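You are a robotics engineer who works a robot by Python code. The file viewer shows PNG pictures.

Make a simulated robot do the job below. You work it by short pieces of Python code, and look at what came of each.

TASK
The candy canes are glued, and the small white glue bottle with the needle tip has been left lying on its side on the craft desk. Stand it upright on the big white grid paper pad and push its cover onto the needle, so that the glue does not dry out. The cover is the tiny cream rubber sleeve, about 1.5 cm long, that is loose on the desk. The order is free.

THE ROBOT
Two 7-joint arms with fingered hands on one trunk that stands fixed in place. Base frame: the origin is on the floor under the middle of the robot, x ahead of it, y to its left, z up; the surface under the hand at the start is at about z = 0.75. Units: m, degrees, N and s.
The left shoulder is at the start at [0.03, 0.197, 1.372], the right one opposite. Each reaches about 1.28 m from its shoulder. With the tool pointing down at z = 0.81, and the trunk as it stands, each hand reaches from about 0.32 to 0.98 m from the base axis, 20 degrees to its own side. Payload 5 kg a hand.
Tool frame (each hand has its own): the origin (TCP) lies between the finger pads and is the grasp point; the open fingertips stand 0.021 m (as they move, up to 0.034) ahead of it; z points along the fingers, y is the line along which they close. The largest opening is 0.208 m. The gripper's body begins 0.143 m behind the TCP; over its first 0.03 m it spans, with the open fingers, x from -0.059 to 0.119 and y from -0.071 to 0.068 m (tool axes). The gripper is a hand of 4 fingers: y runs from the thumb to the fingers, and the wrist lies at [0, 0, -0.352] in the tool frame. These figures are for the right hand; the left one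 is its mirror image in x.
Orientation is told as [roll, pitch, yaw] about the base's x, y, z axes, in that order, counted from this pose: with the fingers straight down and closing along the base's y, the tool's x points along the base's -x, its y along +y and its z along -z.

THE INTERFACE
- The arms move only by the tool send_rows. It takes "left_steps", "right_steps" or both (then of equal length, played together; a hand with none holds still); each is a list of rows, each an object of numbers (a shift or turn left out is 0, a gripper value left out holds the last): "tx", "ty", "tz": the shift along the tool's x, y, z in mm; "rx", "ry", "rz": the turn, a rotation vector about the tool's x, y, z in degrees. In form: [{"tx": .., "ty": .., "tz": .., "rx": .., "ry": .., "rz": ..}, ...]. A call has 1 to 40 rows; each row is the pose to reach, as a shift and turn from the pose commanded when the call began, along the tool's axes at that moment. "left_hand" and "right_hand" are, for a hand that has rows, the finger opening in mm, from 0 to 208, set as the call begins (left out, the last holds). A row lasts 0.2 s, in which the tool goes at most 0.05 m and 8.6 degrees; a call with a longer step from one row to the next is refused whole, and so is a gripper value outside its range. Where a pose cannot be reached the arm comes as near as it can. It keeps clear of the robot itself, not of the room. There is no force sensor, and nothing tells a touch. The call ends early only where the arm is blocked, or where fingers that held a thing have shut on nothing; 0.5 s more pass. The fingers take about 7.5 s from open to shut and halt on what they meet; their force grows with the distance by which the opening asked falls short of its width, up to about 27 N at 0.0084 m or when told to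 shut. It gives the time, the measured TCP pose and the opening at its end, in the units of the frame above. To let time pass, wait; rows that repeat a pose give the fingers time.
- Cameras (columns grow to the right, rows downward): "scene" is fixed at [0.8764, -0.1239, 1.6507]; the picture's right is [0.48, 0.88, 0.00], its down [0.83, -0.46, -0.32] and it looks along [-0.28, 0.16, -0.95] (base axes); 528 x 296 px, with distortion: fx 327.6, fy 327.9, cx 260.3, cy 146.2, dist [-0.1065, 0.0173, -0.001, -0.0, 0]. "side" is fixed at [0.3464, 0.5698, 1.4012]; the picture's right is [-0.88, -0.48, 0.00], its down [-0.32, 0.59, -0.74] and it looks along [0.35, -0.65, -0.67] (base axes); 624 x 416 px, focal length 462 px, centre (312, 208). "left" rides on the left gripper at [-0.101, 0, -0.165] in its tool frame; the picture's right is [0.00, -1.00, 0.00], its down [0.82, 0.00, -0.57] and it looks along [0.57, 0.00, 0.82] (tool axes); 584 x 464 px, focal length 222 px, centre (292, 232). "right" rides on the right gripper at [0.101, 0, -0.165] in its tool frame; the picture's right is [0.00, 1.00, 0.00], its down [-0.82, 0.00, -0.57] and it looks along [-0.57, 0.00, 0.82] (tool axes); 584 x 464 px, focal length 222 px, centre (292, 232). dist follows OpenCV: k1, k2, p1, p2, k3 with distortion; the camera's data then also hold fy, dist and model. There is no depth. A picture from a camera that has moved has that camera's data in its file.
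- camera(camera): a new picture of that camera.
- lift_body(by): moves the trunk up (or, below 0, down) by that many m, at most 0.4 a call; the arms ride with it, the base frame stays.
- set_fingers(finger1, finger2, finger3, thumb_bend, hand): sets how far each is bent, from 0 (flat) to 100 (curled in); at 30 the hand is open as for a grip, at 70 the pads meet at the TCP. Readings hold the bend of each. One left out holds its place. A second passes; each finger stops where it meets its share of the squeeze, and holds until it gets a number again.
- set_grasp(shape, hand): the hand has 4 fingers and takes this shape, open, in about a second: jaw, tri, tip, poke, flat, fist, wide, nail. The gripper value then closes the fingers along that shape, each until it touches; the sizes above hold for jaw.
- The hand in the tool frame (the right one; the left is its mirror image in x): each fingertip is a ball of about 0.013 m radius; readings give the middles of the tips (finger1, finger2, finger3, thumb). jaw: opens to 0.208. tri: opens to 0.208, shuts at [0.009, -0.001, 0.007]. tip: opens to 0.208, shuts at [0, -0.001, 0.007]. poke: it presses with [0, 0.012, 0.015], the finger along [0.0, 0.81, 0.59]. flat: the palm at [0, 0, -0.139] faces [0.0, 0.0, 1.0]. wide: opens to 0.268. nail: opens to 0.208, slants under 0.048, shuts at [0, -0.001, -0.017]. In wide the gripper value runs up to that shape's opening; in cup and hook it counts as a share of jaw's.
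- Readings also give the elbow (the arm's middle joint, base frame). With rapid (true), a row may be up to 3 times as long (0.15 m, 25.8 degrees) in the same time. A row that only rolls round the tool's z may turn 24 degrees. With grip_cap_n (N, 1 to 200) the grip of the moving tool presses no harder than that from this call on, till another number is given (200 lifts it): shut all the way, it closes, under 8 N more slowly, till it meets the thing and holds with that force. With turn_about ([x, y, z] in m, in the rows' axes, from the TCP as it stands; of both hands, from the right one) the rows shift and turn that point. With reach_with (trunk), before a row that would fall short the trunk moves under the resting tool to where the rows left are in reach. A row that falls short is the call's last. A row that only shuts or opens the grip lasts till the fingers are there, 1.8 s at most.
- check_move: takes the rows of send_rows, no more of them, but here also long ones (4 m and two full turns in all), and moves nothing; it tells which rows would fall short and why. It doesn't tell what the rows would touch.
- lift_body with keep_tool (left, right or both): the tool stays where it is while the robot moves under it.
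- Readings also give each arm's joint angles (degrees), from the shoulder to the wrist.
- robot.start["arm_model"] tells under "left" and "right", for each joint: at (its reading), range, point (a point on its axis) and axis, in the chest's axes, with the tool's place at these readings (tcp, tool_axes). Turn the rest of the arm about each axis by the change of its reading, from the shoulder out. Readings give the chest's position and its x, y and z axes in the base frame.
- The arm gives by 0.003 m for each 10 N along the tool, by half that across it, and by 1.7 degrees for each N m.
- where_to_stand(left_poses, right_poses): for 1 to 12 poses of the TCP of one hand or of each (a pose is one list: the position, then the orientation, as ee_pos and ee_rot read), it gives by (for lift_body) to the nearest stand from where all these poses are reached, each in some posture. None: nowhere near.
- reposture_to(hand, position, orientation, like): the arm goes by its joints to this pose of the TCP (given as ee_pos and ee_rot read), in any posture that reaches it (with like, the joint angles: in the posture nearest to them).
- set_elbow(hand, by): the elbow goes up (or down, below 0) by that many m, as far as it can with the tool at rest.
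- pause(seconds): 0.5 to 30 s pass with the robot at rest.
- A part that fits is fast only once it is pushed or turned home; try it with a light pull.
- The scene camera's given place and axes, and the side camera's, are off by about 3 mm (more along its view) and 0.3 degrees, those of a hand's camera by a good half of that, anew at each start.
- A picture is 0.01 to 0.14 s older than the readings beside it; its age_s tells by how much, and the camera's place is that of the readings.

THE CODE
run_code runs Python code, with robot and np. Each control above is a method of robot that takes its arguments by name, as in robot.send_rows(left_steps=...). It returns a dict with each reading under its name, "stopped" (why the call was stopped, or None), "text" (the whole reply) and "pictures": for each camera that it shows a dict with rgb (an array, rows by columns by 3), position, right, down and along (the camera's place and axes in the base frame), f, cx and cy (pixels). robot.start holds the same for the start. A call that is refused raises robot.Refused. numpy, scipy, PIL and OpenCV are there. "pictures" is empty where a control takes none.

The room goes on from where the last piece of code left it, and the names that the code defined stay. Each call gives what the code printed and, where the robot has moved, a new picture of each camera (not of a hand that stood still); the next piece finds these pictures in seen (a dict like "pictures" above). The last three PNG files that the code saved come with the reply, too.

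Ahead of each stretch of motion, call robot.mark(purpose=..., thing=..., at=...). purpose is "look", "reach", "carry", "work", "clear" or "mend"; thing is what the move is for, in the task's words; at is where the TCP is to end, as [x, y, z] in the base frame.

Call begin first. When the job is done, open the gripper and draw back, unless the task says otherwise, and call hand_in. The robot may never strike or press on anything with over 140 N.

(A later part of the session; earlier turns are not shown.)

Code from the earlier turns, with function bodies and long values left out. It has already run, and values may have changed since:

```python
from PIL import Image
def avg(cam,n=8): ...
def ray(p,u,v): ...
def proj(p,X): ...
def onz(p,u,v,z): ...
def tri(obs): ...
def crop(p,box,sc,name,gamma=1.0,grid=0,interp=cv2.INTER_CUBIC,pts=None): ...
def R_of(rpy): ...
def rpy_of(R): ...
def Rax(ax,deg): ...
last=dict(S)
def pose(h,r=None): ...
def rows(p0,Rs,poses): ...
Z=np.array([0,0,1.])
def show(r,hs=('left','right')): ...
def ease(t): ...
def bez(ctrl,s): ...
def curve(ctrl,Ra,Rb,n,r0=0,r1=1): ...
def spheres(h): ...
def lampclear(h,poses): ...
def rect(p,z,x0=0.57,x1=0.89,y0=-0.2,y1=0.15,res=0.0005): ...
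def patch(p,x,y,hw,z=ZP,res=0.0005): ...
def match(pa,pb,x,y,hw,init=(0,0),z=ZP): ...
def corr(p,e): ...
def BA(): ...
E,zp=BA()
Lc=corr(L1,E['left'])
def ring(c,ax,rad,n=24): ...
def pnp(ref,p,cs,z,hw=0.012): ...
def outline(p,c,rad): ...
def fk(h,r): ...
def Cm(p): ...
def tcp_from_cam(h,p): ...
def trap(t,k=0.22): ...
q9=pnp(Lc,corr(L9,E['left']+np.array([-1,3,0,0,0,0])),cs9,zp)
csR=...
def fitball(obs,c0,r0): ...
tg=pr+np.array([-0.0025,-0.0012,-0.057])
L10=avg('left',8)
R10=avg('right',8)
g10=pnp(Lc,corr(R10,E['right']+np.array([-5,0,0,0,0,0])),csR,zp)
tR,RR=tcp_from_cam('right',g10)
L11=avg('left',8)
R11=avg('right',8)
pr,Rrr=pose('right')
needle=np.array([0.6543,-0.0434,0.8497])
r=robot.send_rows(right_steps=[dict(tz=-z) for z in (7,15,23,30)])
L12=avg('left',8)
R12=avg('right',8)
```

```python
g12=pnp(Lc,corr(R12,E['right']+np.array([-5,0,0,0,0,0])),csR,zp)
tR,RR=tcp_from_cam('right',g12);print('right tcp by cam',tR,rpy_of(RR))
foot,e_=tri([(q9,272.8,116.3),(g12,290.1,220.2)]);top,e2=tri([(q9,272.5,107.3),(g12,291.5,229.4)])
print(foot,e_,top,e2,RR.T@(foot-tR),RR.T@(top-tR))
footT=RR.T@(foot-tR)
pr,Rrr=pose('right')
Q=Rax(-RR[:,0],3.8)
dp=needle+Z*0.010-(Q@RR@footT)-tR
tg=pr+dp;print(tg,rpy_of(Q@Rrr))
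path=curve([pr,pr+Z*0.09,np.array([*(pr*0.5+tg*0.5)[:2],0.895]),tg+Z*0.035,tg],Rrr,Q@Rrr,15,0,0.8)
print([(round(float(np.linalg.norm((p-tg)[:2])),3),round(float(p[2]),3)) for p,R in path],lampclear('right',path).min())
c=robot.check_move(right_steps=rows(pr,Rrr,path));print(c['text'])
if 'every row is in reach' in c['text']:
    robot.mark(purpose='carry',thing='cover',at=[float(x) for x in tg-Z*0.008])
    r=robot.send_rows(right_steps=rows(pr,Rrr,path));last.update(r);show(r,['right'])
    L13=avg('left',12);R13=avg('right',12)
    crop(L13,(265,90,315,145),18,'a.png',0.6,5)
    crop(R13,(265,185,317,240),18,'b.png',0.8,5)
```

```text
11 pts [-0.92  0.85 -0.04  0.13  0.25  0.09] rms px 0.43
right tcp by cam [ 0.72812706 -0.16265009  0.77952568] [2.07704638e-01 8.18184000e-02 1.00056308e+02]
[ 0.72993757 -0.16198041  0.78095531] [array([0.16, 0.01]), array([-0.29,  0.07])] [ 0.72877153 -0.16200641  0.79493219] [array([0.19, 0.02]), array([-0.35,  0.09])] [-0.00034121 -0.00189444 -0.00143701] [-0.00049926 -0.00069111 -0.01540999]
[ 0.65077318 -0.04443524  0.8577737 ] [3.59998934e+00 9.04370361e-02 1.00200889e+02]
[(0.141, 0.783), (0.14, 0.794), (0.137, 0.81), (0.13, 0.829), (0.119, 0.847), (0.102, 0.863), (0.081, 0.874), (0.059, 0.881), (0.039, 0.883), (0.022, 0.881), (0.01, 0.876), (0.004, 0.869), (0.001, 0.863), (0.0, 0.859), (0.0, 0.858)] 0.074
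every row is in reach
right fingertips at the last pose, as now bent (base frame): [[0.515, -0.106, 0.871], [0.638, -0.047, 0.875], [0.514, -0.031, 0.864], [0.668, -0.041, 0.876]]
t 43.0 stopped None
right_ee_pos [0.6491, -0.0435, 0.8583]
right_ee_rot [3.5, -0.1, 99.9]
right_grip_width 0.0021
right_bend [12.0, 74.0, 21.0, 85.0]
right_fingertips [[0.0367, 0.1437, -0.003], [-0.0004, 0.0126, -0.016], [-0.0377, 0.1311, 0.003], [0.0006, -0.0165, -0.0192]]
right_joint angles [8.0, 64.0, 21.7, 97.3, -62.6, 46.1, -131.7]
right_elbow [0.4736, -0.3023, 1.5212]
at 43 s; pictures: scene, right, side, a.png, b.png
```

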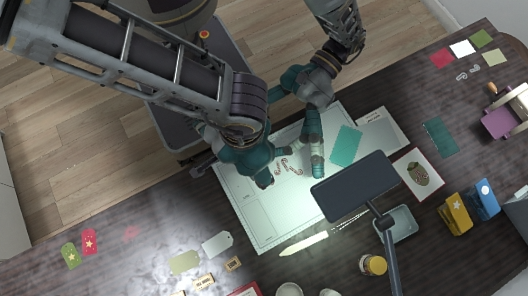

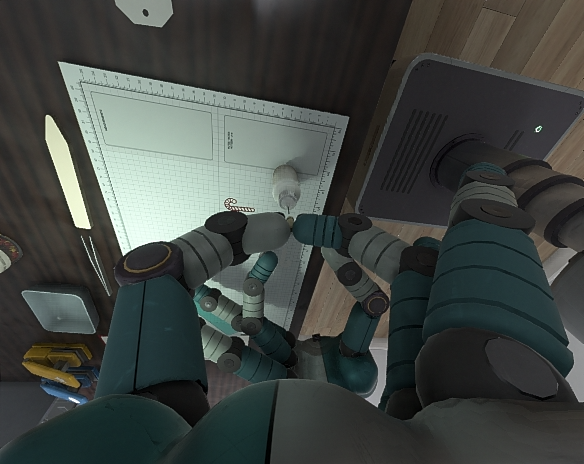

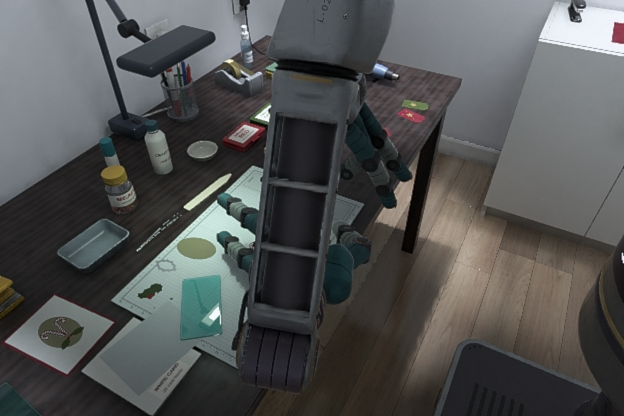

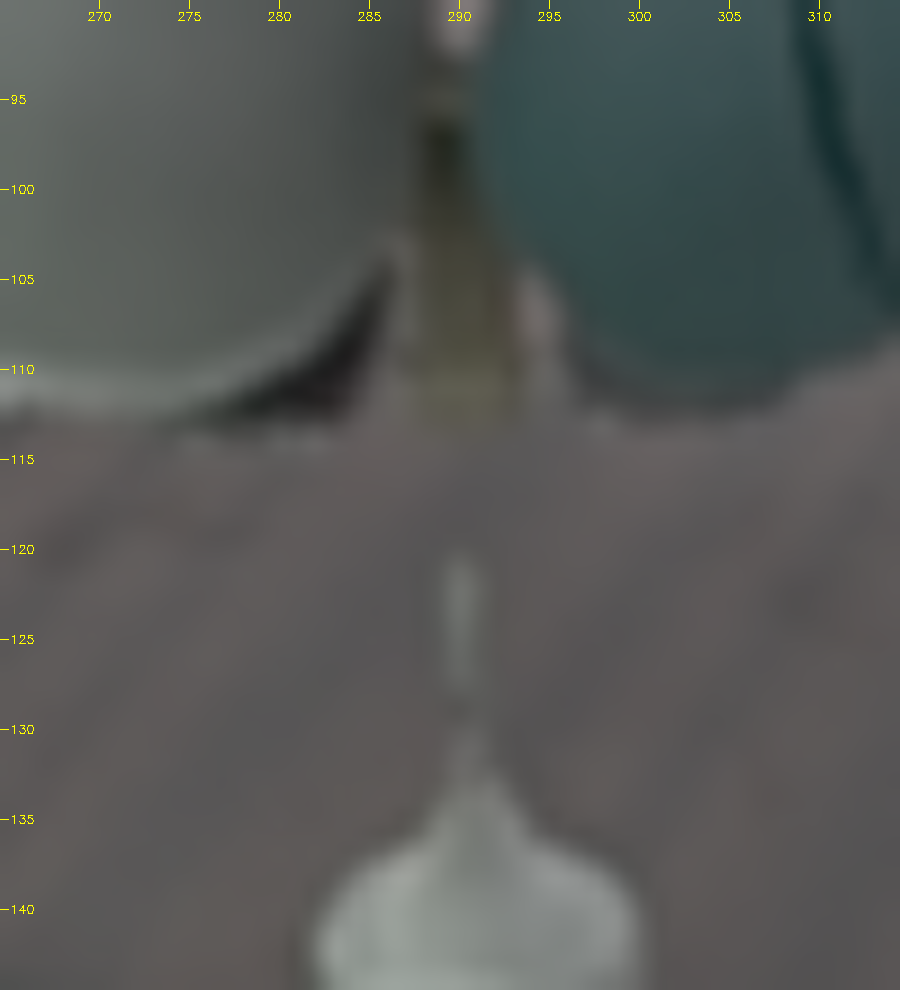

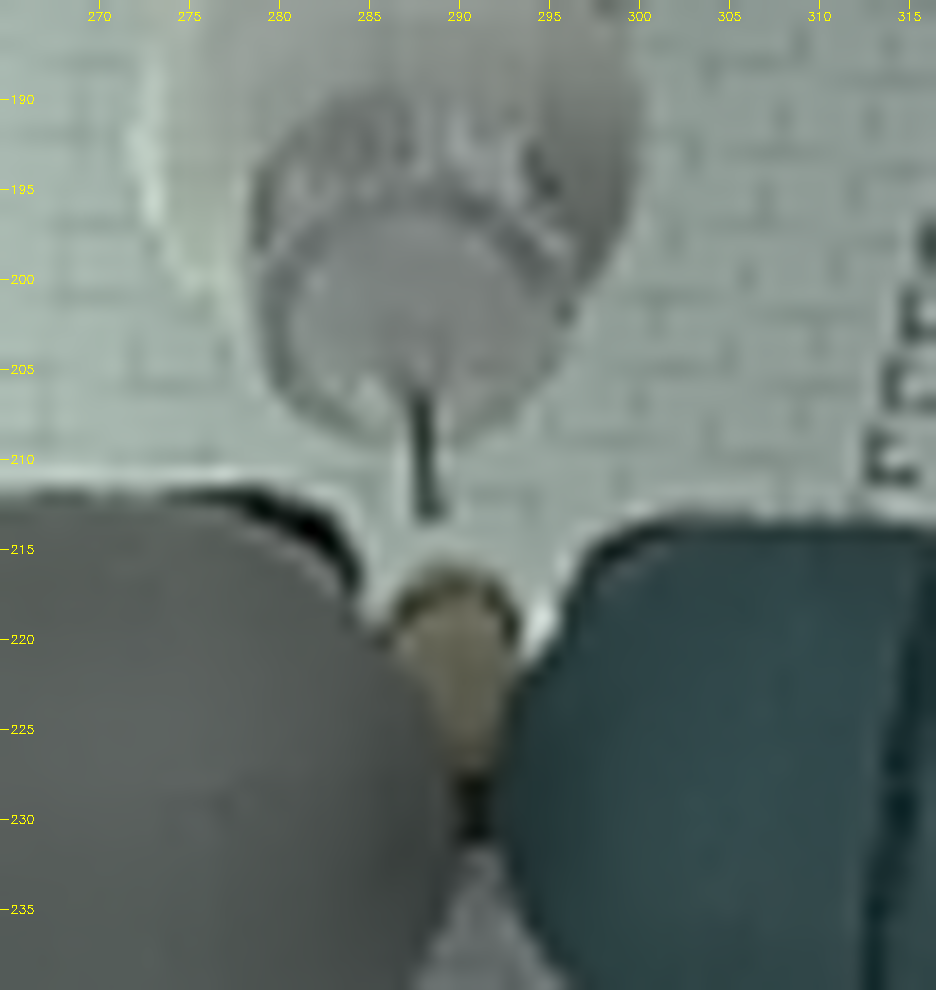

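```python
csH=[(0.85,-0.055),(0.86,-0.11),(0.85,-0.1),(0.735,-0.1),(0.732,-0.055),(0.605,-0.108),(0.605,-0.07),(0.605,-0.035),(0.857,-0.02),(0.857,0.0),(0.72,0.004),(0.8,-0.11),(0.72,-0.075)]
g13=pnp(Lc,corr(R13,E['right']+np.array([-5,0,0,0,0,0])),csH,zp)
tR,RR=tcp_from_cam('right',g13);print('right tcp by cam',tR,rpy_of(RR))
def yel(p): im=p['rgb'];return (im[...,0]+im[...,1])/2-im[...,2]
np.set_printoptions(linewidth=200,suppress=True)
print(np.arange(285,297));Y=yel(L13)
for v in range(104,118): print(v,Y[v,285:297].round(0))
G=L13['rgb'][...,1]
for v in range(117,127): print(v,G[v,286:295].round(0),L12['rgb'][v,286:295,1].round(0))
G=R13['rgb'][...,1];print(np.arange(284,296))
for v in range(205,223): print(v,G[v,284:296].round(0))
nt,e1=tri([(q9,290.55,121.2),(g13,288.8,213.5)]);ft_,e2=tri([(q9,291.1,112.2),(g13,290.1,220.0)]);tp_,e3=tri([(q9,289.8,96),(g13,291.4,229.4)])
print(nt,e1,ft_,e2,(ft_-nt)*1000,(tp_-ft_)*1000,e3)
```

```text
9 pts [ 1.07 -0.35 -0.34  0.2  -0.11  0.06] rms px 0.14
right tcp by cam [ 0.6518151  -0.0430251   0.85814246] [3.56798487e+00 3.32868120e-02 9.97139436e+01]
[285 286 287 288 289 290 291 292 293 294 295 296]
104 [ 2.  3.  4.  6.  7.  7.  6.  4.  1. -2. -4. -5.]
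105 [ 2.  3.  5.  6.  7.  8.  7.  6.  4.  1. -2. -4.]
106 [ 1.  2.  4.  6.  7.  8.  8.  7.  6.  3.  1. -2.]
107 [ 1.  2.  4.  6.  8.  8.  8.  8.  7.  5.  2. -1.]
108 [ 1.  2.  4.  6.  8.  9.  9.  9.  7.  5.  3. -0.]
109 [ 1.  2.  5.  7.  9.  9. 10.  9.  8.  5.  3.  0.]
110 [ 1.  3.  5.  8. 10. 10. 10. 10.  8.  5.  2.  0.]
111 [ 1.  3.  6.  8. 10. 11. 11. 10.  8.  5.  2.  0.]
112 [ 2.  4.  6.  8.  9. 10. 10.  9.  7.  4.  1.  1.]
113 [3. 4. 5. 6. 7. 8. 8. 6. 4. 2. 1. 0.]
114 [3. 3. 4. 4. 4. 4. 4. 3. 2. 1. 0. 1.]
115 [3. 3. 3. 3. 2. 2. 1. 1. 1. 1. 0. 1.]
116 [3. 2. 2. 2. 1. 1. 0. 0. 0. 0. 1. 1.]
117 [3. 2. 2. 1. 1. 0. 0. 0. 0. 1. 1. 1.]
117 [45. 45. 43. 42. 41. 41. 42. 42. 43.] [42. 42. 41. 40. 40. 40. 39. 40. 40.]
118 [44. 43. 42. 41. 41. 41. 42. 42. 43.] [40. 40. 40. 39. 38. 37. 38. 39. 40.]
119 [43. 42. 41. 41. 40. 41. 42. 43. 44.] [39. 38. 38. 38. 37. 37. 39. 40. 40.]
120 [42. 42. 41. 42. 45. 43. 42. 43. 44.] [38. 38. 38. 43. 54. 44. 38. 40. 40.]
121 [42. 41. 40. 46. 56. 49. 42. 43. 43.] [39. 39. 37. 60. 90. 66. 41. 40. 40.]
122 [42. 41. 41. 49. 64. 55. 44. 43. 44.] [39. 39. 37. 64. 99. 77. 46. 40. 40.]
123 [41. 41. 41. 49. 66. 55. 44. 42. 44.] [39. 40. 38. 58. 88. 63. 41. 40. 40.]
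124 [41. 42. 41. 48. 63. 52. 43. 43. 44.] [40. 39. 38. 57. 84. 59. 40. 40. 41.]
125 [41. 42. 41. 47. 59. 50. 44. 43. 43.] [40. 40. 39. 58. 85. 60. 40. 41. 40.]
126 [42. 42. 41. 46. 56. 49. 43. 43. 43.] [40. 40. 38. 54. 78. 57. 41. 40. 40.]
[284 285 286 287 288 289 290 291 292 293 294 295]
205 [121. 117. 104.  96. 114.  98. 115. 104. 104. 109. 113. 105.]
206 [122. 153. 116.  87.  86. 105. 120. 124. 116. 114. 112. 140.]
207 [132. 146. 141.  94.  48. 122. 123. 119. 106. 111. 144. 140.]
208 [109. 134. 131. 116.  39. 134. 120. 112. 117. 126. 154. 134.]
209 [129. 124. 128. 136.  38. 119. 114. 132. 150. 149. 149. 140.]
210 [158. 150. 149. 163.  50. 148. 144. 148. 147. 145. 148. 150.]
211 [139. 134. 148. 163.  57. 126. 145. 148. 148. 146. 146. 148.]
212 [156. 134. 152. 158.  62. 101. 141. 134. 133. 136. 130. 143.]
213 [167. 144. 150. 159.  69.  87. 152. 148. 148. 147. 134. 145.]
214 [133. 157. 151. 153. 139. 150. 150. 147. 147. 147. 141. 145.]
215 [ 73. 159. 153. 153. 156. 148. 155. 151. 151. 150. 145. 147.]
216 [ 28. 134. 155. 152. 119.  99. 104. 119. 139. 148. 149. 151.]
217 [ 36. 129. 166. 115.  81.  62.  53.  74.  72. 140. 153. 152.]
218 [ 69. 137. 130.  49.  44.  64.  73.  77.  42.  96. 164. 169.]
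219 [ 57. 101.  88.  50.  83.  89.  85.  89.  81.  40. 177. 189.]
220 [ 65.  61.  50.  91.  81.  82.  78.  82.  78.  51. 172. 108.]
221 [ 65.  63.  64.  83.  78.  77.  74.  78.  77.  84. 115.  41.]
222 [64. 63. 60. 65. 74. 78. 71. 72. 72. 67. 39. 36.]
[ 0.65427824 -0.04355474  0.84994203] [array([-0.03, -0.  ]), array([ 0.03, -0.01])] [ 0.65322993 -0.04261825  0.85923216] [array([-0.28, -0.01]), array([ 0.29, -0.06])] [-1.04831388  0.93649079  9.29013119] [ 0.0711879   0.31759846 14.24320644] [array([0.17, 0.  ]), array([-0.17,  0.04])]
at 43 s; pictures: none, as the robot has not moved
```

```python
def mv(h,d,n,**kw):
    p,R=pose(h)
    r=robot.send_rows(**{h+'_steps':rows(p,R,curve([p,p+np.array(d)*1e-3],R,R,n))},**kw);last.update(r);show(r,[h]);return r
def look(n=12):
    l=avg('left',n);rr=avg('right',n)
    g=pnp(g13r,corr(rr,E['right']+np.array([-4,0,0,0,0,0])),csH,zp)
    t,R=tcp_from_cam('right',g);print('right tcp by cam',t,rpy_of(R),'foot by hand',(t+R@footT-nt)*1000)
    Image.fromarray(np.hstack([crop(l,(272,95,308,150),18,None,0.6,5),crop(rr,(272,190,308,245),18,None,0.8,5)])).save('a.png')
    return l,rr,g
g13r=g13;footT=RR.T@(ft_-tR)
pr,Rrr=pose('right')
robot.mark(purpose='carry',thing='cover',at=[float(x) for x in pr+np.array([0.95,-0.9,-6.5])*1e-3])
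mv('right',[0.95,-0.9,-6.5],4)
L14,R14,g14=look()
Y=yel(L14);print(np.arange(285,297))
for v in range(112,124): print(v,Y[v,285:297].round(0))
G=R14['rgb'][...,1];print(np.arange(284,296))
for v in range(208,222): print(v,G[v,284:296].round(0))
print(proj(g14,[nt,nt-Z*0.012])-.5)
```

```text
t 44.2 stopped None
right_ee_pos [0.6511, -0.0458, 0.853]
right_ee_rot [3.6, 0.1, 100.0]
right_grip_width 0.001
right_bend [12.0, 74.0, 21.0, 61.0]
right_fingertips [[0.0367, 0.1437, -0.003], [-0.0004, 0.0117, -0.0163], [-0.0377, 0.1311, 0.003], [0.0002, -0.0162, -0.0184]]
right_joint angles [8.1, 64.5, 21.4, 96.9, -62.9, 45.9, -131.9]
right_elbow [0.4791, -0.2997, 1.5167]
12 pts [-1.36  1.4  -1.25  0.15  0.02  0.1 ] rms px 0.05
right tcp by cam [ 0.65293453 -0.04546731  0.85224985] [ 3.65631158  0.01169314 99.75889873] foot by hand [ 0.07251539 -1.50473392  3.39534903]
[285 286 287 288 289 290 291 292 293 294 295 296]
112 [ 1.  2.  4.  6.  7.  8.  8.  7.  4.  1. -3. -5.]
113 [ 1.  2.  4.  6.  7.  8.  9.  8.  6.  2. -1. -3.]
114 [ 1.  3.  4.  6.  8.  9.  9.  8.  7.  4.  1. -1.]
115 [ 2.  3.  4.  6.  8.  9. 10.  9.  8.  6.  3.  0.]
116 [ 2.  3.  4.  6.  8.  9. 10.  9.  8.  6.  4.  1.]
117 [ 2.  3.  4.  6.  8.  9. 10. 10.  8.  6.  4.  2.]
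118 [2. 3. 4. 5. 7. 9. 9. 9. 7. 5. 3. 2.]
119 [1. 2. 2. 3. 5. 7. 7. 7. 5. 3. 2. 2.]
120 [1. 1. 1. 1. 3. 4. 4. 4. 3. 2. 2. 2.]
121 [1. 0. 0. 0. 1. 2. 2. 2. 2. 2. 2. 2.]
122 [ 0. -0. -0.  0.  1.  2.  2.  2.  2.  2.  2.  2.]
123 [ 0.  0. -0.  0.  1.  2.  2.  2.  2.  2.  2.  2.]
[284 285 286 287 288 289 290 291 292 293 294 295]
208 [115. 114. 112. 101.  93. 102. 101.  94.  92.  92.  94.  88.]
209 [114. 114. 111.  99.  90.  96.  97.  92.  91.  90.  95.  93.]
210 [122. 116. 117. 103.  96. 103. 100.  96.  88.  93.  98. 103.]
211 [120. 119. 127.  98.  61.  56.  84.  98.  91.  99.  98.  91.]
212 [114. 109. 111.  94.  28.  34.  76. 116. 104. 112.  99. 113.]
213 [126. 115. 120. 130.  73.  60. 137. 113. 107.  95. 123. 145.]
214 [162. 125. 115. 121.  86.  45.  96.  97. 118. 161. 153. 139.]
215 [106. 154. 140. 144. 134.  47. 131. 180. 159. 160. 154. 138.]
216 [ 60. 171. 167. 155.  62.  75.  80.  82. 115. 152. 140. 150.]
217 [ 55. 174. 152.  55.  20.  16.  30.  32.  52. 122. 165. 156.]
218 [ 70. 162. 114.  23.  44.  77.  74.  81.  46.  51. 171. 143.]
219 [ 60.  74.  78.  40.  60.  72.  68.  77.  74.  41. 172. 117.]
220 [ 65.  61.  67.  46.  58.  63.  64.  71.  72.  41. 106.  48.]
221 [64. 63. 66. 66. 44. 57. 58. 63. 68. 48. 41. 45.]
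[[289.4687841  218.86987315]
 [288.74006089 212.09919763]]
at 44 s; pictures: scene, right, side, a.png
```

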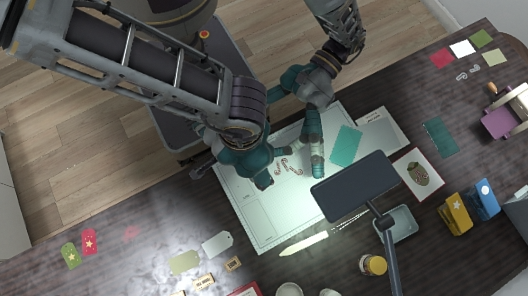

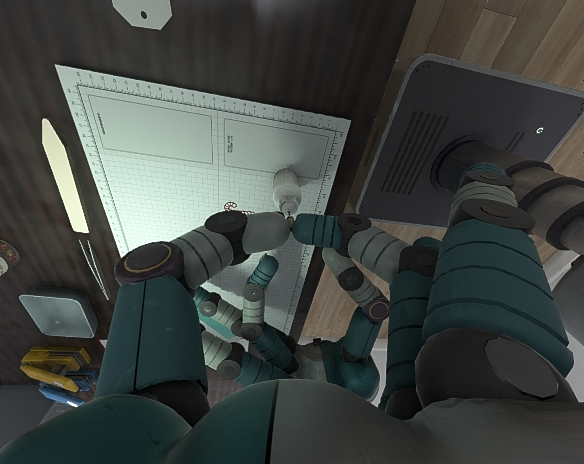

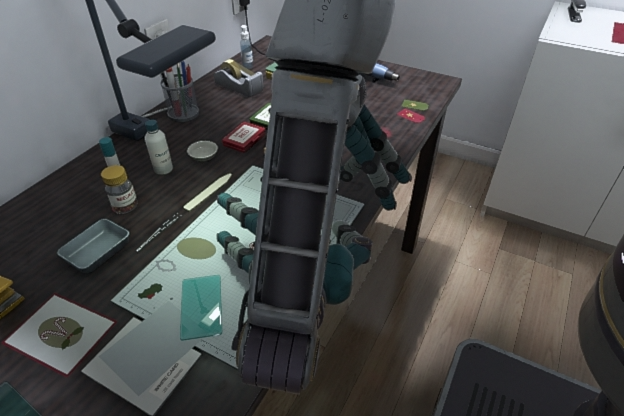

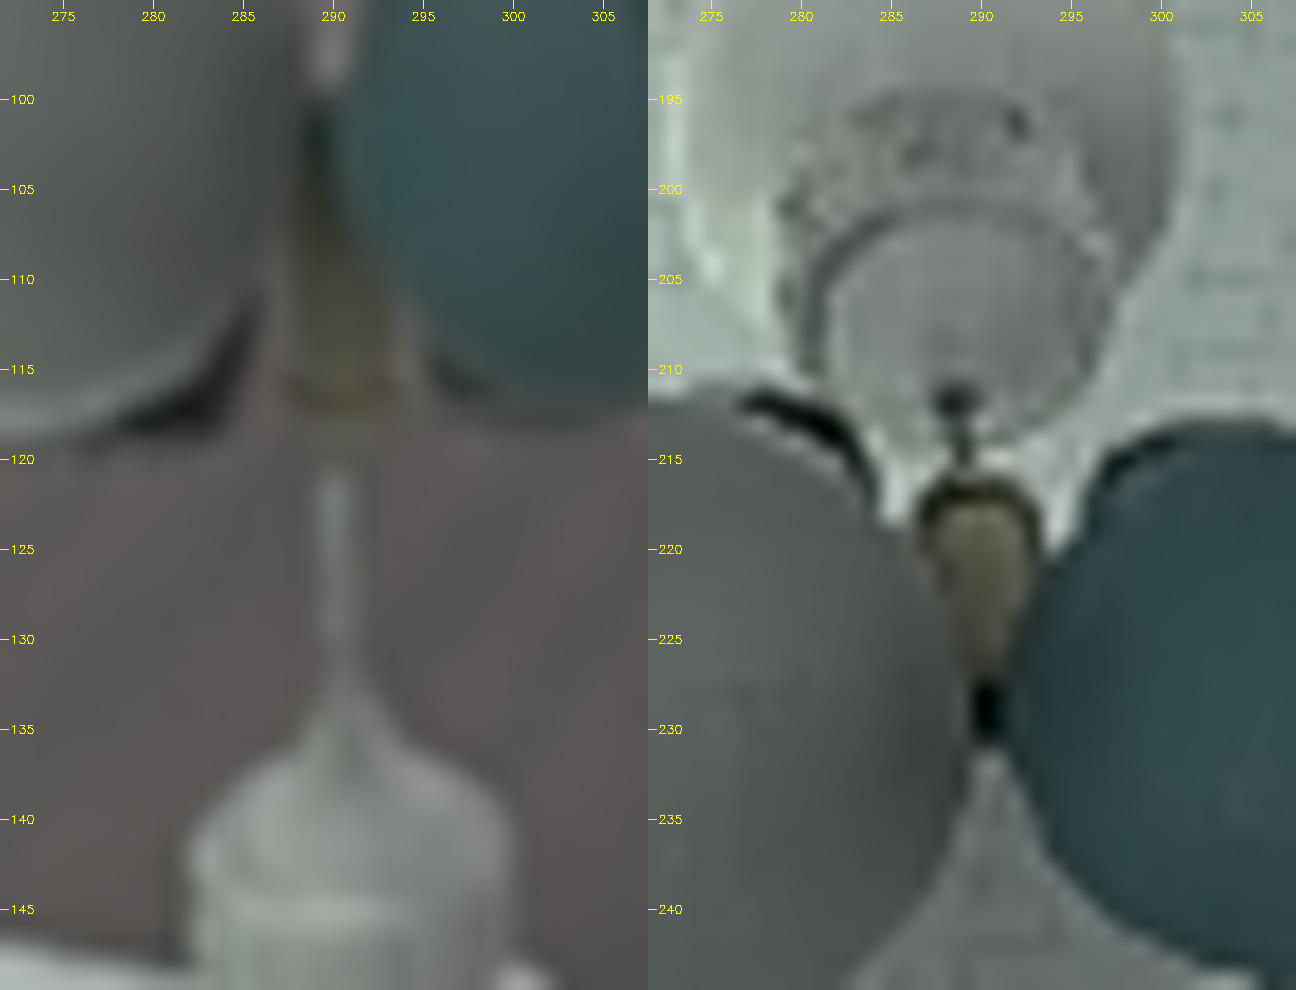

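```python
f14,e2=tri([(q9,291.4,118.3),(g14,290.6,219.9)]);print((f14-nt)*1000,e2)
t,R=tcp_from_cam('right',g14);footT=R.T@(f14-t)
d=-(f14-nt)*1000;d[1]*=0.85;d[2]=-1.6
pr,Rrr=pose('right')
robot.mark(purpose='carry',thing='cover',at=[float(x) for x in pr+d*1e-3])
mv('right',d,2)
L15,R15,g15=look()
def dump(l,rr,g,v0=114):
    Y=yel(l);print(np.arange(285,297))
    for v in range(v0,v0+12): print(v,Y[v,285:297].round(0))
    G=rr['rgb'][...,1];print(np.arange(284,296))
    for v in range(209,222): print(v,G[v,284:296].round(0))
    print(proj(g,[nt,nt-Z*0.012])-.5)
dump(L15,R15,g15)
```

```text
[-0.434266   -1.02319541  2.37676204] [array([-0.19, -0.  ]), array([ 0.21, -0.04])]
t 44.9 stopped None
right_ee_pos [0.6498, -0.0446, 0.849]
right_ee_rot [3.6, 0.1, 100.0]
right_grip_width 0.001
right_bend [12.0, 74.0, 21.0, 61.0]
right_fingertips [[0.0367, 0.1437, -0.003], [-0.0004, 0.0117, -0.0163], [-0.0377, 0.1311, 0.003], [0.0002, -0.0162, -0.0184]]
right_joint angles [8.1, 64.7, 21.4, 96.7, -62.9, 45.8, -131.8]
right_elbow [0.4765, -0.2997, 1.5152]
12 pts [-1.45 -0.99 -1.12  0.22 -0.17  0.08] rms px 0.03
right tcp by cam [ 0.65270897 -0.04442197  0.84956569] [ 3.54793314  0.11293339 99.70052796] foot by hand [-0.65906875  0.02133221 -0.30668995]
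[285 286 287 288 289 290 291 292 293 294 295 296]
114 [ 1.  2.  3.  5.  6.  6.  6.  4.  1. -2. -5. -5.]
115 [ 1.  2.  3.  5.  7.  8.  7.  6.  3. -1. -3. -5.]
116 [ 1.  2.  4.  6.  8.  8.  8.  7.  4.  1. -2. -3.]
117 [ 1.  3.  5.  7.  8.  9.  9.  8.  6.  3. -0. -2.]
118 [ 2.  3.  5.  7.  9. 10. 10.  9.  7.  4.  1. -1.]
119 [ 1.  3.  5.  7.  9. 11. 11. 10.  8.  5.  2.  0.]
120 [ 1.  2.  4.  7.  9. 10. 11. 10.  8.  5.  2.  1.]
121 [1. 1. 3. 5. 7. 8. 9. 9. 6. 4. 2. 1.]
122 [0. 1. 2. 3. 4. 6. 6. 6. 4. 3. 2. 1.]
123 [0. 0. 0. 1. 2. 3. 4. 4. 3. 2. 2. 1.]
124 [0. 0. 0. 0. 1. 2. 3. 3. 2. 2. 2. 1.]
125 [0. 1. 1. 1. 1. 2. 2. 2. 2. 2. 1. 1.]
[284 285 286 287 288 289 290 291 292 293 294 295]
209 [96. 96. 98. 95. 96. 92. 97. 90. 91. 84. 93. 79.]
210 [103. 104. 101.  98. 100.  89.  99.  85.  96.  87.  85.  76.]
211 [ 97. 108. 105.  98.  96.  80.  85.  83.  91.  80.  78.  69.]
212 [ 96. 135. 150. 122.  66.  31.  60. 100. 114.  91.  71.  70.]
213 [ 71.  87. 140. 165. 108.  41.  78. 110.  98.  78.  78. 121.]
214 [ 74.  65.  74. 102. 116.  50.  80.  85.  87.  96. 133. 150.]
215 [101. 132. 111. 102. 120.  53.  81. 120. 149. 157. 155. 151.]
216 [ 60. 171. 156. 144.  53.  63.  77.  78. 115. 150. 146. 150.]
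217 [ 55. 173. 145.  48.  15.  14.  31.  31.  49. 115. 160. 143.]
218 [ 67. 157. 107.  22.  43.  74.  72.  79.  44.  50. 173. 134.]
219 [ 57.  72.  73.  40.  57.  70.  65.  75.  69.  39. 171. 113.]
220 [ 63.  60.  66.  44.  55.  61.  62.  68.  68.  40. 111.  47.]
221 [62. 61. 63. 62. 41. 55. 56. 61. 66. 46. 40. 43.]
[[289.58398958 219.43623554]
 [288.86455195 212.56377272]]
at 45 s; pictures: scene, side, a.png
```

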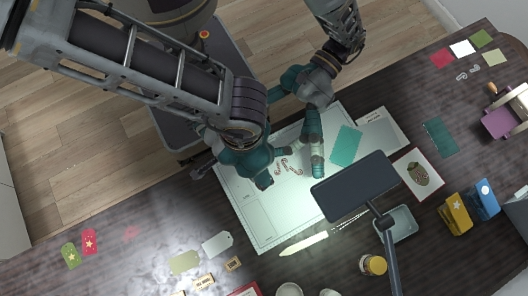

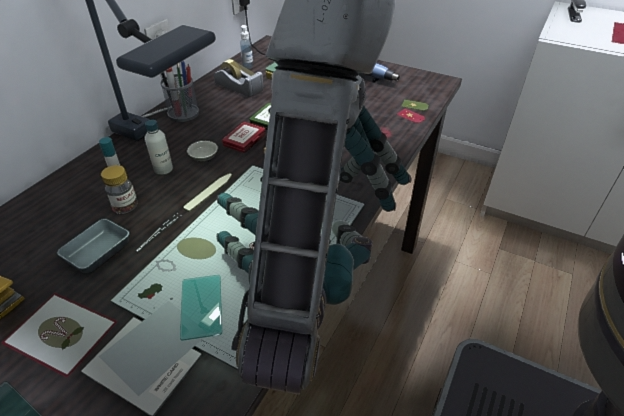

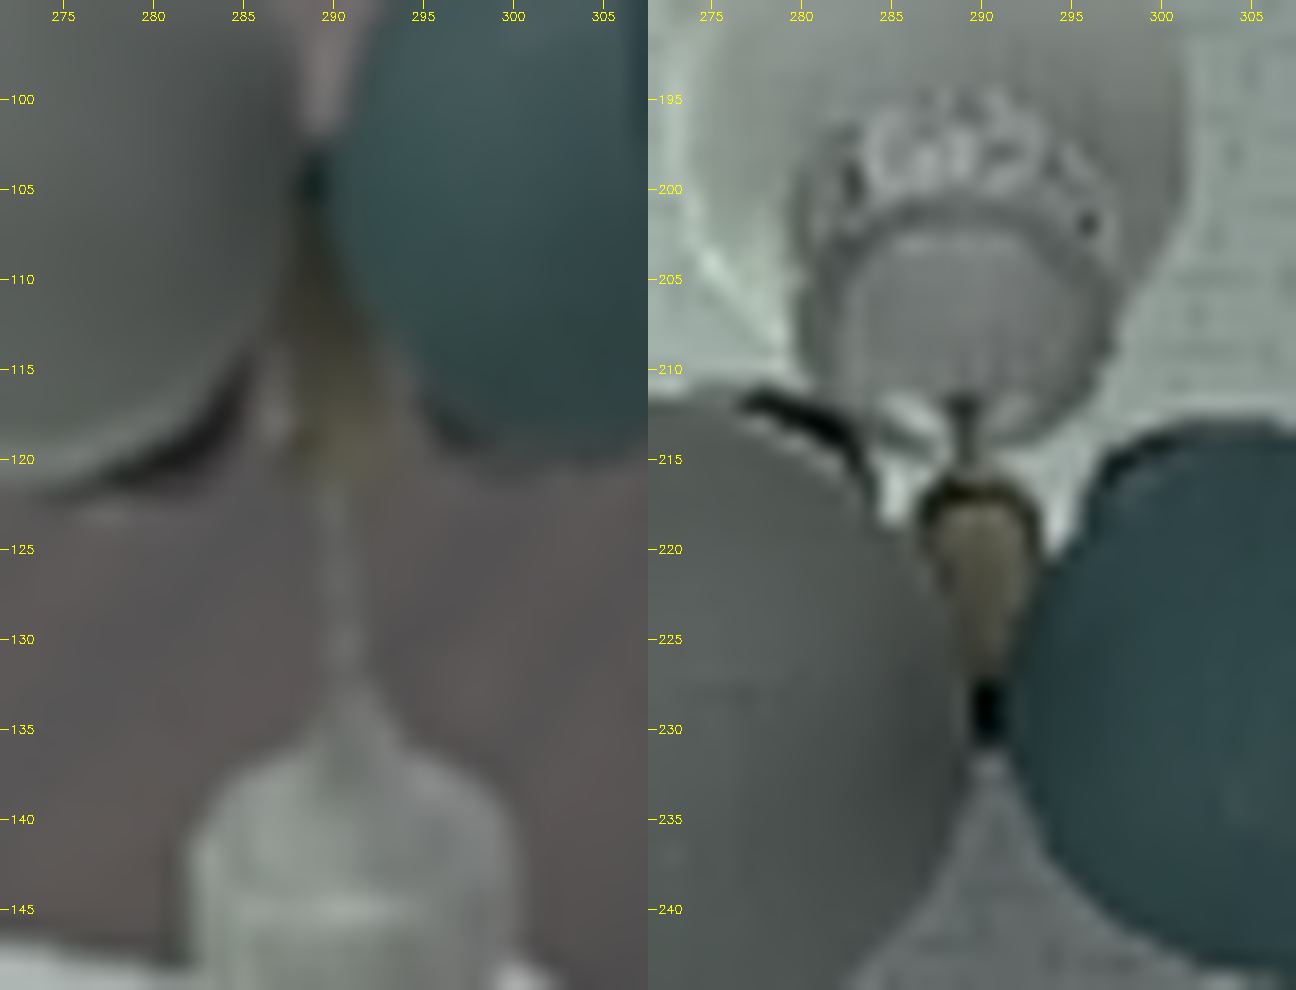

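```python
pr,Rrr=pose('right')
robot.mark(purpose='work',thing='cover',at=[float(x) for x in pr-Z*0.012])
mv('right',[0.3,0,-5.5],5)
L16,R16,g16=look()
dump(L16,R16,g16,120)
```

```text
t 46.3 stopped None
right_ee_pos [0.6503, -0.045, 0.8455]
right_ee_rot [3.5, -0.1, 99.9]
right_grip_width 0.001
right_bend [12.0, 74.0, 21.0, 61.0]
right_fingertips [[0.0367, 0.1437, -0.003], [-0.0004, 0.0117, -0.0163], [-0.0377, 0.1311, 0.003], [0.0002, -0.0162, -0.0184]]
right_joint angles [7.9, 65.2, 21.1, 96.5, -63.2, 45.4, -131.5]
right_elbow [0.4805, -0.2968, 1.5125]
12 pts [-0.24 -1.03 -0.31  0.2  -0.09 -0.04] rms px 0.05
right tcp by cam [ 0.6525135  -0.0433953   0.84433108] [ 3.55320246  0.07020854 99.67884883] foot by hand [-0.85418525  1.04761052 -5.54085661]
[285 286 287 288 289 290 291 292 293 294 295 296]
120 [ 1.  2.  3.  5.  6.  7.  6.  4.  0. -3. -5. -6.]
121 [ 1.  2.  3.  5.  7.  8.  7.  6.  3. -0. -3. -5.]
122 [ 1.  2.  3.  6.  8.  9.  8.  7.  4.  2. -1. -4.]
123 [ 1.  2.  3.  6.  9. 10.  9.  8.  6.  3.  0. -2.]
124 [ 1.  2.  4.  7.  9. 10. 10.  9.  7.  5.  2. -1.]
125 [ 1.  2.  4.  7.  9. 11. 11. 10.  8.  5.  2.  0.]
126 [ 1.  2.  4.  7.  9. 11. 11.  9.  7.  4.  2.  0.]
127 [1. 2. 4. 6. 8. 9. 9. 8. 6. 3. 1. 1.]
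128 [1. 2. 3. 4. 5. 6. 6. 5. 3. 2. 1. 1.]
129 [1. 2. 3. 3. 3. 3. 3. 3. 2. 1. 1. 0.]
130 [2. 2. 3. 3. 2. 2. 2. 2. 1. 1. 1. 1.]
131 [2. 2. 3. 3. 2. 2. 2. 2. 1. 1. 1. 1.]
[284 285 286 287 288 289 290 291 292 293 294 295]
209 [79. 86. 90. 90. 98. 99. 99. 92. 88. 86. 84. 94.]
210 [ 75.  80.  87.  83.  93.  99. 100.  93.  88.  87.  84.  81.]
211 [74. 77. 78. 79. 90. 93. 97. 90. 85. 86. 84. 75.]
212 [ 78.  70.  80.  80.  93.  98. 101.  96.  92.  90.  90.  74.]
213 [83. 68. 78. 65. 88. 95. 94. 96. 90. 95. 79. 63.]
214 [61. 84. 86. 88. 74. 48. 61. 98. 92. 96. 80. 72.]
215 [ 34.  48.  85. 114. 114.  46.  77. 114. 101.  86.  83. 107.]
216 [ 18.  49.  37.  34.  62.  86.  84.  86.  86. 106. 159. 152.]
217 [ 56. 148.  91.  32.  26.  19.  30.  34.  50. 118. 163. 162.]
218 [ 68. 160. 102.  23.  43.  80.  70.  75.  43.  47. 167. 133.]
219 [ 57.  72.  64.  34.  55.  70.  63.  71.  68.  40. 171. 110.]
220 [ 62.  60.  63.  38.  54.  58.  59.  66.  65.  44. 108.  45.]
221 [61. 60. 63. 61. 38. 51. 53. 58. 62. 46. 39. 42.]
[[289.89347499 221.62313346]
 [289.13958823 214.46360428]]
at 46 s; pictures: scene, right, side, a.png
```

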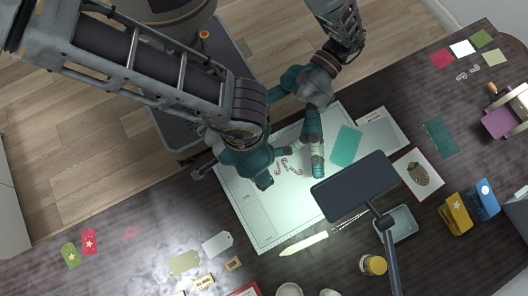

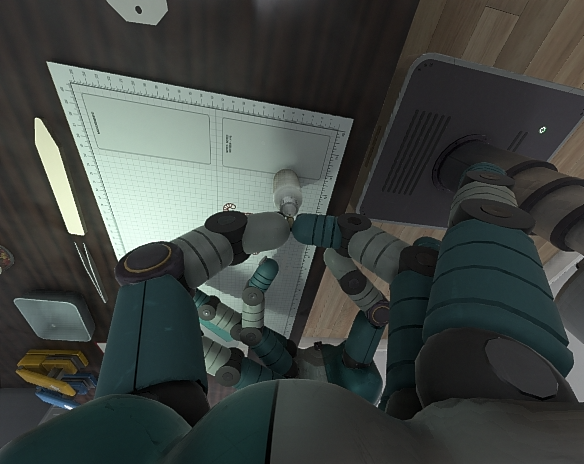

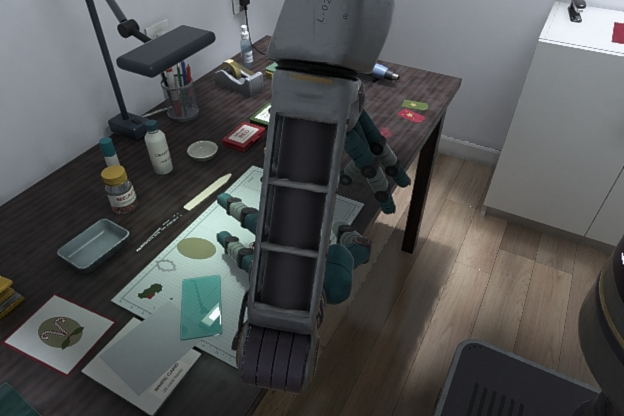

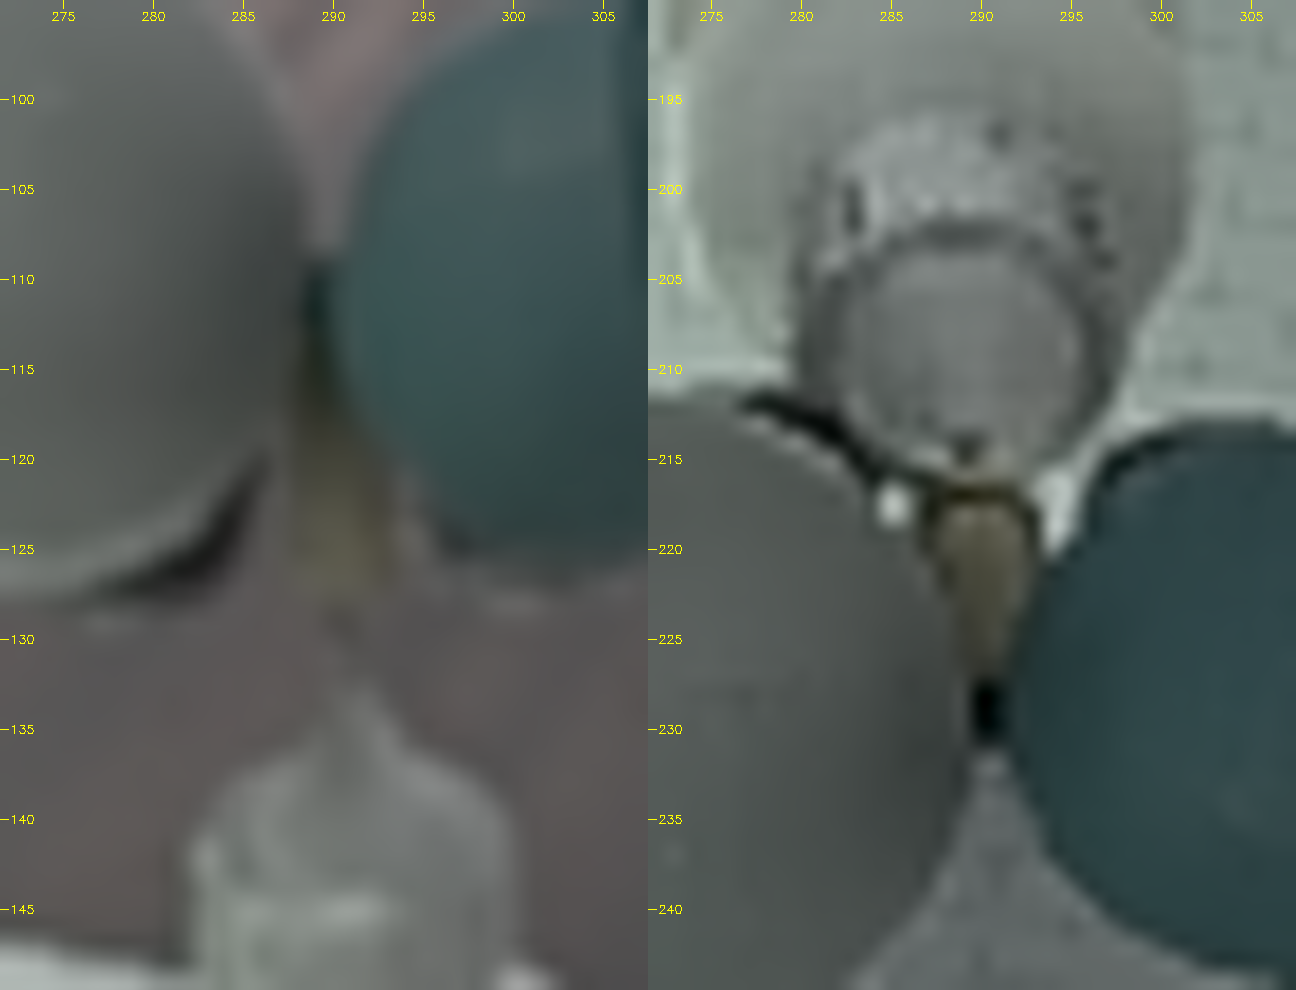

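```python
pr,Rrr=pose('right')
robot.mark(purpose='work',thing='cover',at=[float(x) for x in pr-Z*0.008])
mv('right',[0.5,-0.7,-8.0],6)
L17,R17,g17=look()
dump(L17,R17,g17,127)
```

```text
t 48.0 stopped None
right_ee_pos [0.6528, -0.0462, 0.8369]
right_ee_rot [3.5, -0.1, 99.9]
right_grip_width 0.0013
right_bend [12.0, 74.0, 21.0, 61.0]
right_fingertips [[0.0367, 0.1437, -0.003], [-0.0004, 0.0117, -0.0163], [-0.0377, 0.1311, 0.003], [0.0002, -0.0162, -0.0184]]
right_joint angles [8.0, 65.9, 20.7, 95.9, -63.5, 45.1, -131.7]
right_elbow [0.4813, -0.2981, 1.5034]
12 pts [-1.72 -1.03 -0.08  0.3  -0.12 -0.06] rms px 0.04
right tcp by cam [ 0.65419233 -0.04482802  0.8370289 ] [ 3.58037601  0.02915476 99.70652403] foot by hand [  0.82425864  -0.38471577 -12.84301774]
[285 286 287 288 289 290 291 292 293 294 295 296]
127 [ 2.  3.  4.  5.  6.  5.  3. -1. -5. -7. -7. -7.]
128 [ 2.  4.  5.  6.  6.  6.  4.  1. -3. -5. -6. -6.]
129 [ 2.  4.  6.  8.  8.  8.  6.  3. -0. -3. -4. -5.]
130 [ 2.  5.  8. 10. 10. 10.  8.  5.  2. -0. -2. -3.]
131 [ 3.  5.  8. 10. 11. 10.  8.  6.  3.  1. -1. -2.]
132 [ 3.  4.  7.  8.  9.  9.  7.  4.  2.  1.  0. -0.]
133 [3. 4. 5. 6. 6. 6. 4. 3. 1. 1. 1. 1.]
134 [3. 3. 3. 4. 4. 3. 2. 1. 1. 1. 2. 2.]
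135 [3. 3. 3. 3. 3. 2. 1. 1. 1. 1. 2. 2.]
136 [2. 2. 2. 2. 2. 2. 1. 1. 0. 1. 1. 2.]
137 [2. 1. 1. 1. 2. 2. 1. 1. 0. 1. 1. 1.]
138 [1. 0. 1. 1. 1. 1. 1. 1. 0. 0. 0. 0.]
[284 285 286 287 288 289 290 291 292 293 294 295]
209 [ 69.  68.  79. 112. 106. 106. 106. 109. 104.  99.  59.  49.]
210 [67. 74. 79. 94. 96. 94. 97. 97. 97. 89. 87. 64.]
211 [74. 73. 74. 88. 90. 88. 89. 89. 89. 81. 78. 78.]
212 [83. 72. 77. 83. 84. 84. 84. 83. 84. 83. 80. 78.]
213 [66. 74. 78. 84. 87. 85. 88. 85. 83. 81. 77. 72.]
214 [65. 74. 74. 75. 83. 82. 85. 82. 80. 77. 77. 72.]
215 [47. 75. 72. 72. 80. 79. 82. 78. 75. 71. 69. 73.]
216 [22. 76. 75. 73. 78. 78. 77. 76. 75. 72. 68. 75.]
217 [39. 63. 70. 69. 66. 66. 56. 60. 67. 66. 72. 66.]
218 [64. 70. 72. 60. 49. 49. 45. 48. 55. 58. 65. 42.]
219 [60. 69. 72. 28. 50. 63. 61. 61. 60. 25. 39. 38.]
220 [63. 62. 68. 41. 64. 63. 60. 60. 62. 44. 39. 46.]
221 [63. 62. 64. 61. 54. 53. 51. 53. 60. 48. 40. 48.]
[[292.11506805 228.02255635]
 [291.22208312 220.34522836]]
at 48 s; pictures: scene, right, side, a.png
```

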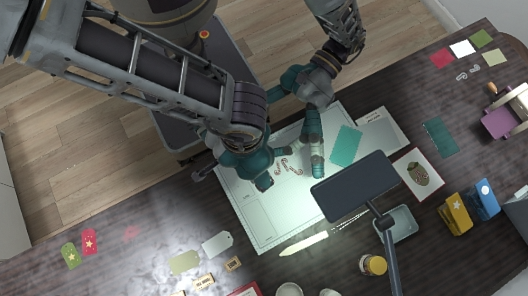

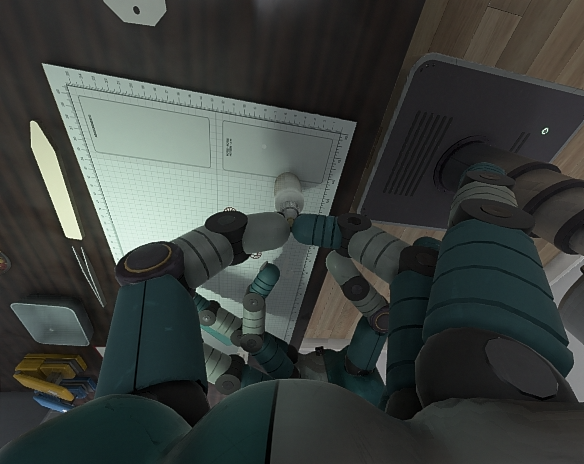

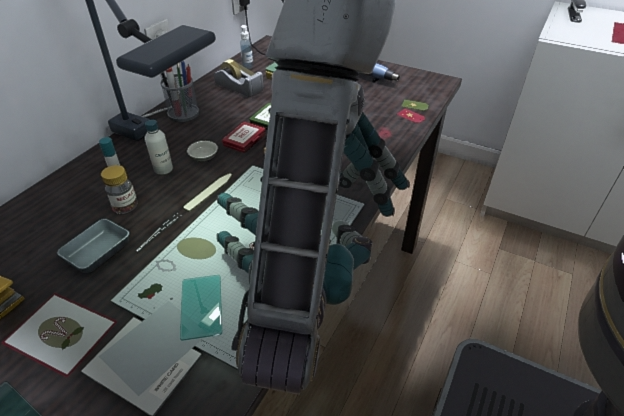

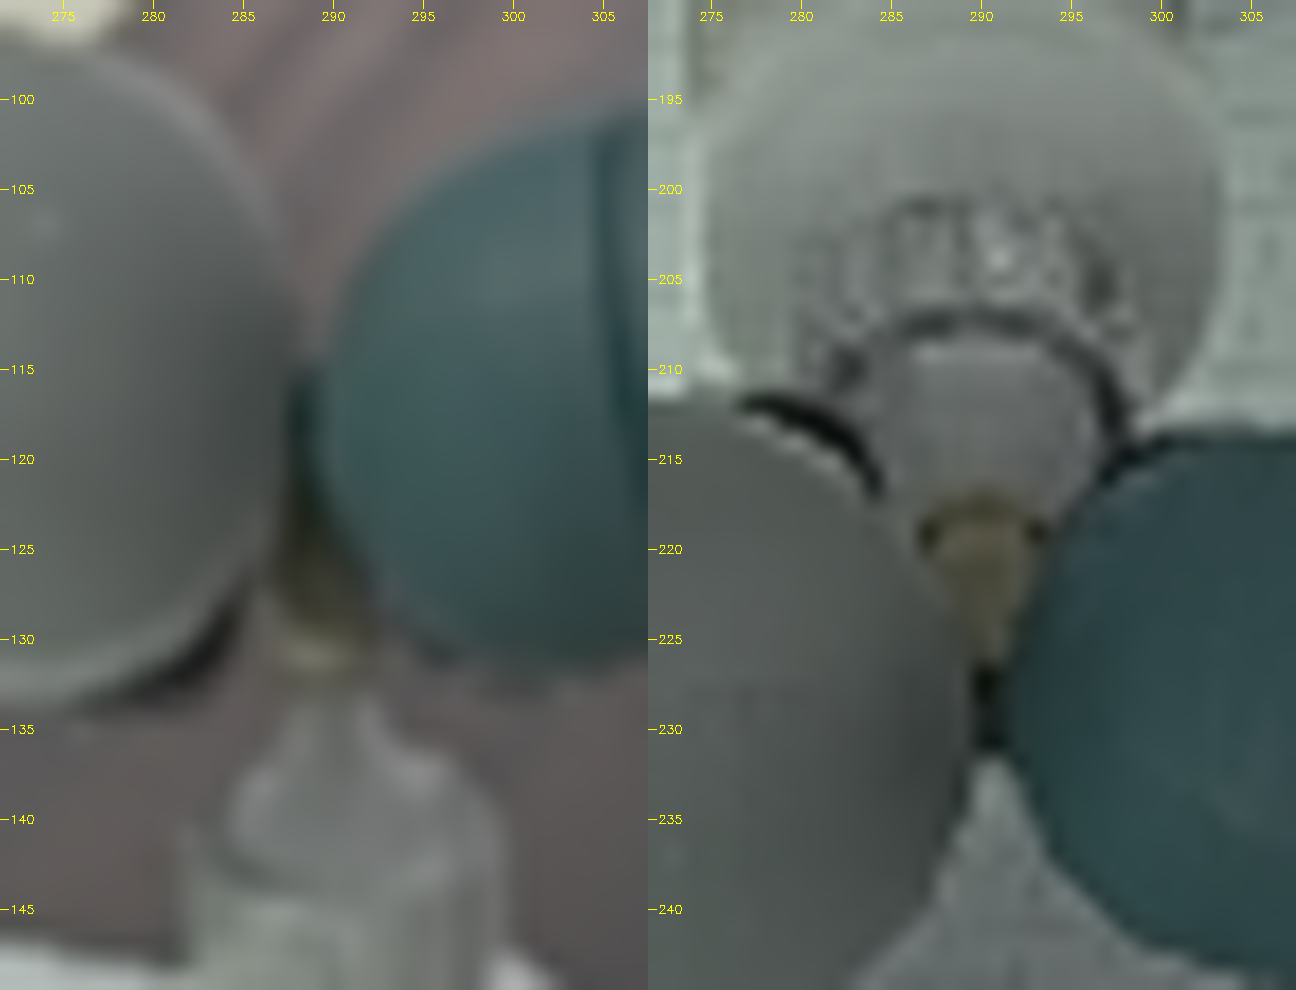

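```python
pr,Rrr=pose('right')
robot.mark(purpose='work',thing='cover',at=[float(x) for x in pr-Z*0.0018])
mv('right',[-0.7,0.6,-1.8],3)
L18,R18,g18=look()
Image.open('a.png').save('b.png')
pr,Rrr=pose('right')
robot.mark(purpose='work',thing='cover',at=[float(x) for x in pr+Z*0.005])
mv('right',[0,0,6.5],4)
L19,R19,g19=look()
Image.fromarray(np.hstack([crop(x,(268,100,316,205),9,None,0.7,10) for x in (L13,L18,L19)])).save('c.png')
```

```text
t 48.9 stopped None
right_ee_pos [0.651, -0.0439, 0.8374]
right_ee_rot [3.5, 0.0, 99.9]
right_grip_width 0.0014
right_bend [12.0, 74.0, 21.0, 61.0]
right_fingertips [[0.0367, 0.1437, -0.003], [-0.0004, 0.0117, -0.0163], [-0.0377, 0.1311, 0.003], [0.0002, -0.0162, -0.0184]]
right_joint angles [7.9, 65.9, 20.7, 96.0, -63.5, 45.0, -131.4]
right_elbow [0.4823, -0.2964, 1.5046]
12 pts [-0.54  0.58 -0.81  0.23 -0.05  0.14] rms px 0.04
right tcp by cam [ 0.65342418 -0.04401154  0.83677884] [ 3.579247   -0.00069491 99.66508371] foot by hand [  0.05674707   0.43106717 -13.09268079]
t 50.2 stopped None
right_ee_pos [0.652, -0.0442, 0.8427]
right_ee_rot [3.5, -0.1, 100.0]
right_grip_width 0.0013
right_bend [12.0, 74.0, 21.0, 61.0]
right_fingertips [[0.0367, 0.1437, -0.003], [-0.0004, 0.0117, -0.0163], [-0.0377, 0.1311, 0.003], [0.0002, -0.0162, -0.0184]]
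right_joint angles [8.0, 65.4, 20.9, 96.3, -63.3, 45.2, -131.6]
right_elbow [0.4822, -0.298, 1.5064]
12 pts [-0.98 -0.5  -1.15  0.27 -0.06  0.04] rms px 0.06
right tcp by cam [ 0.65313348 -0.0446278   0.84108768] [ 3.5904065   0.06705201 99.71757691] foot by hand [-0.23475894 -0.18427133 -8.78489247]
at 50 s; pictures: scene, right, side, b.png, a.png, c.png
```

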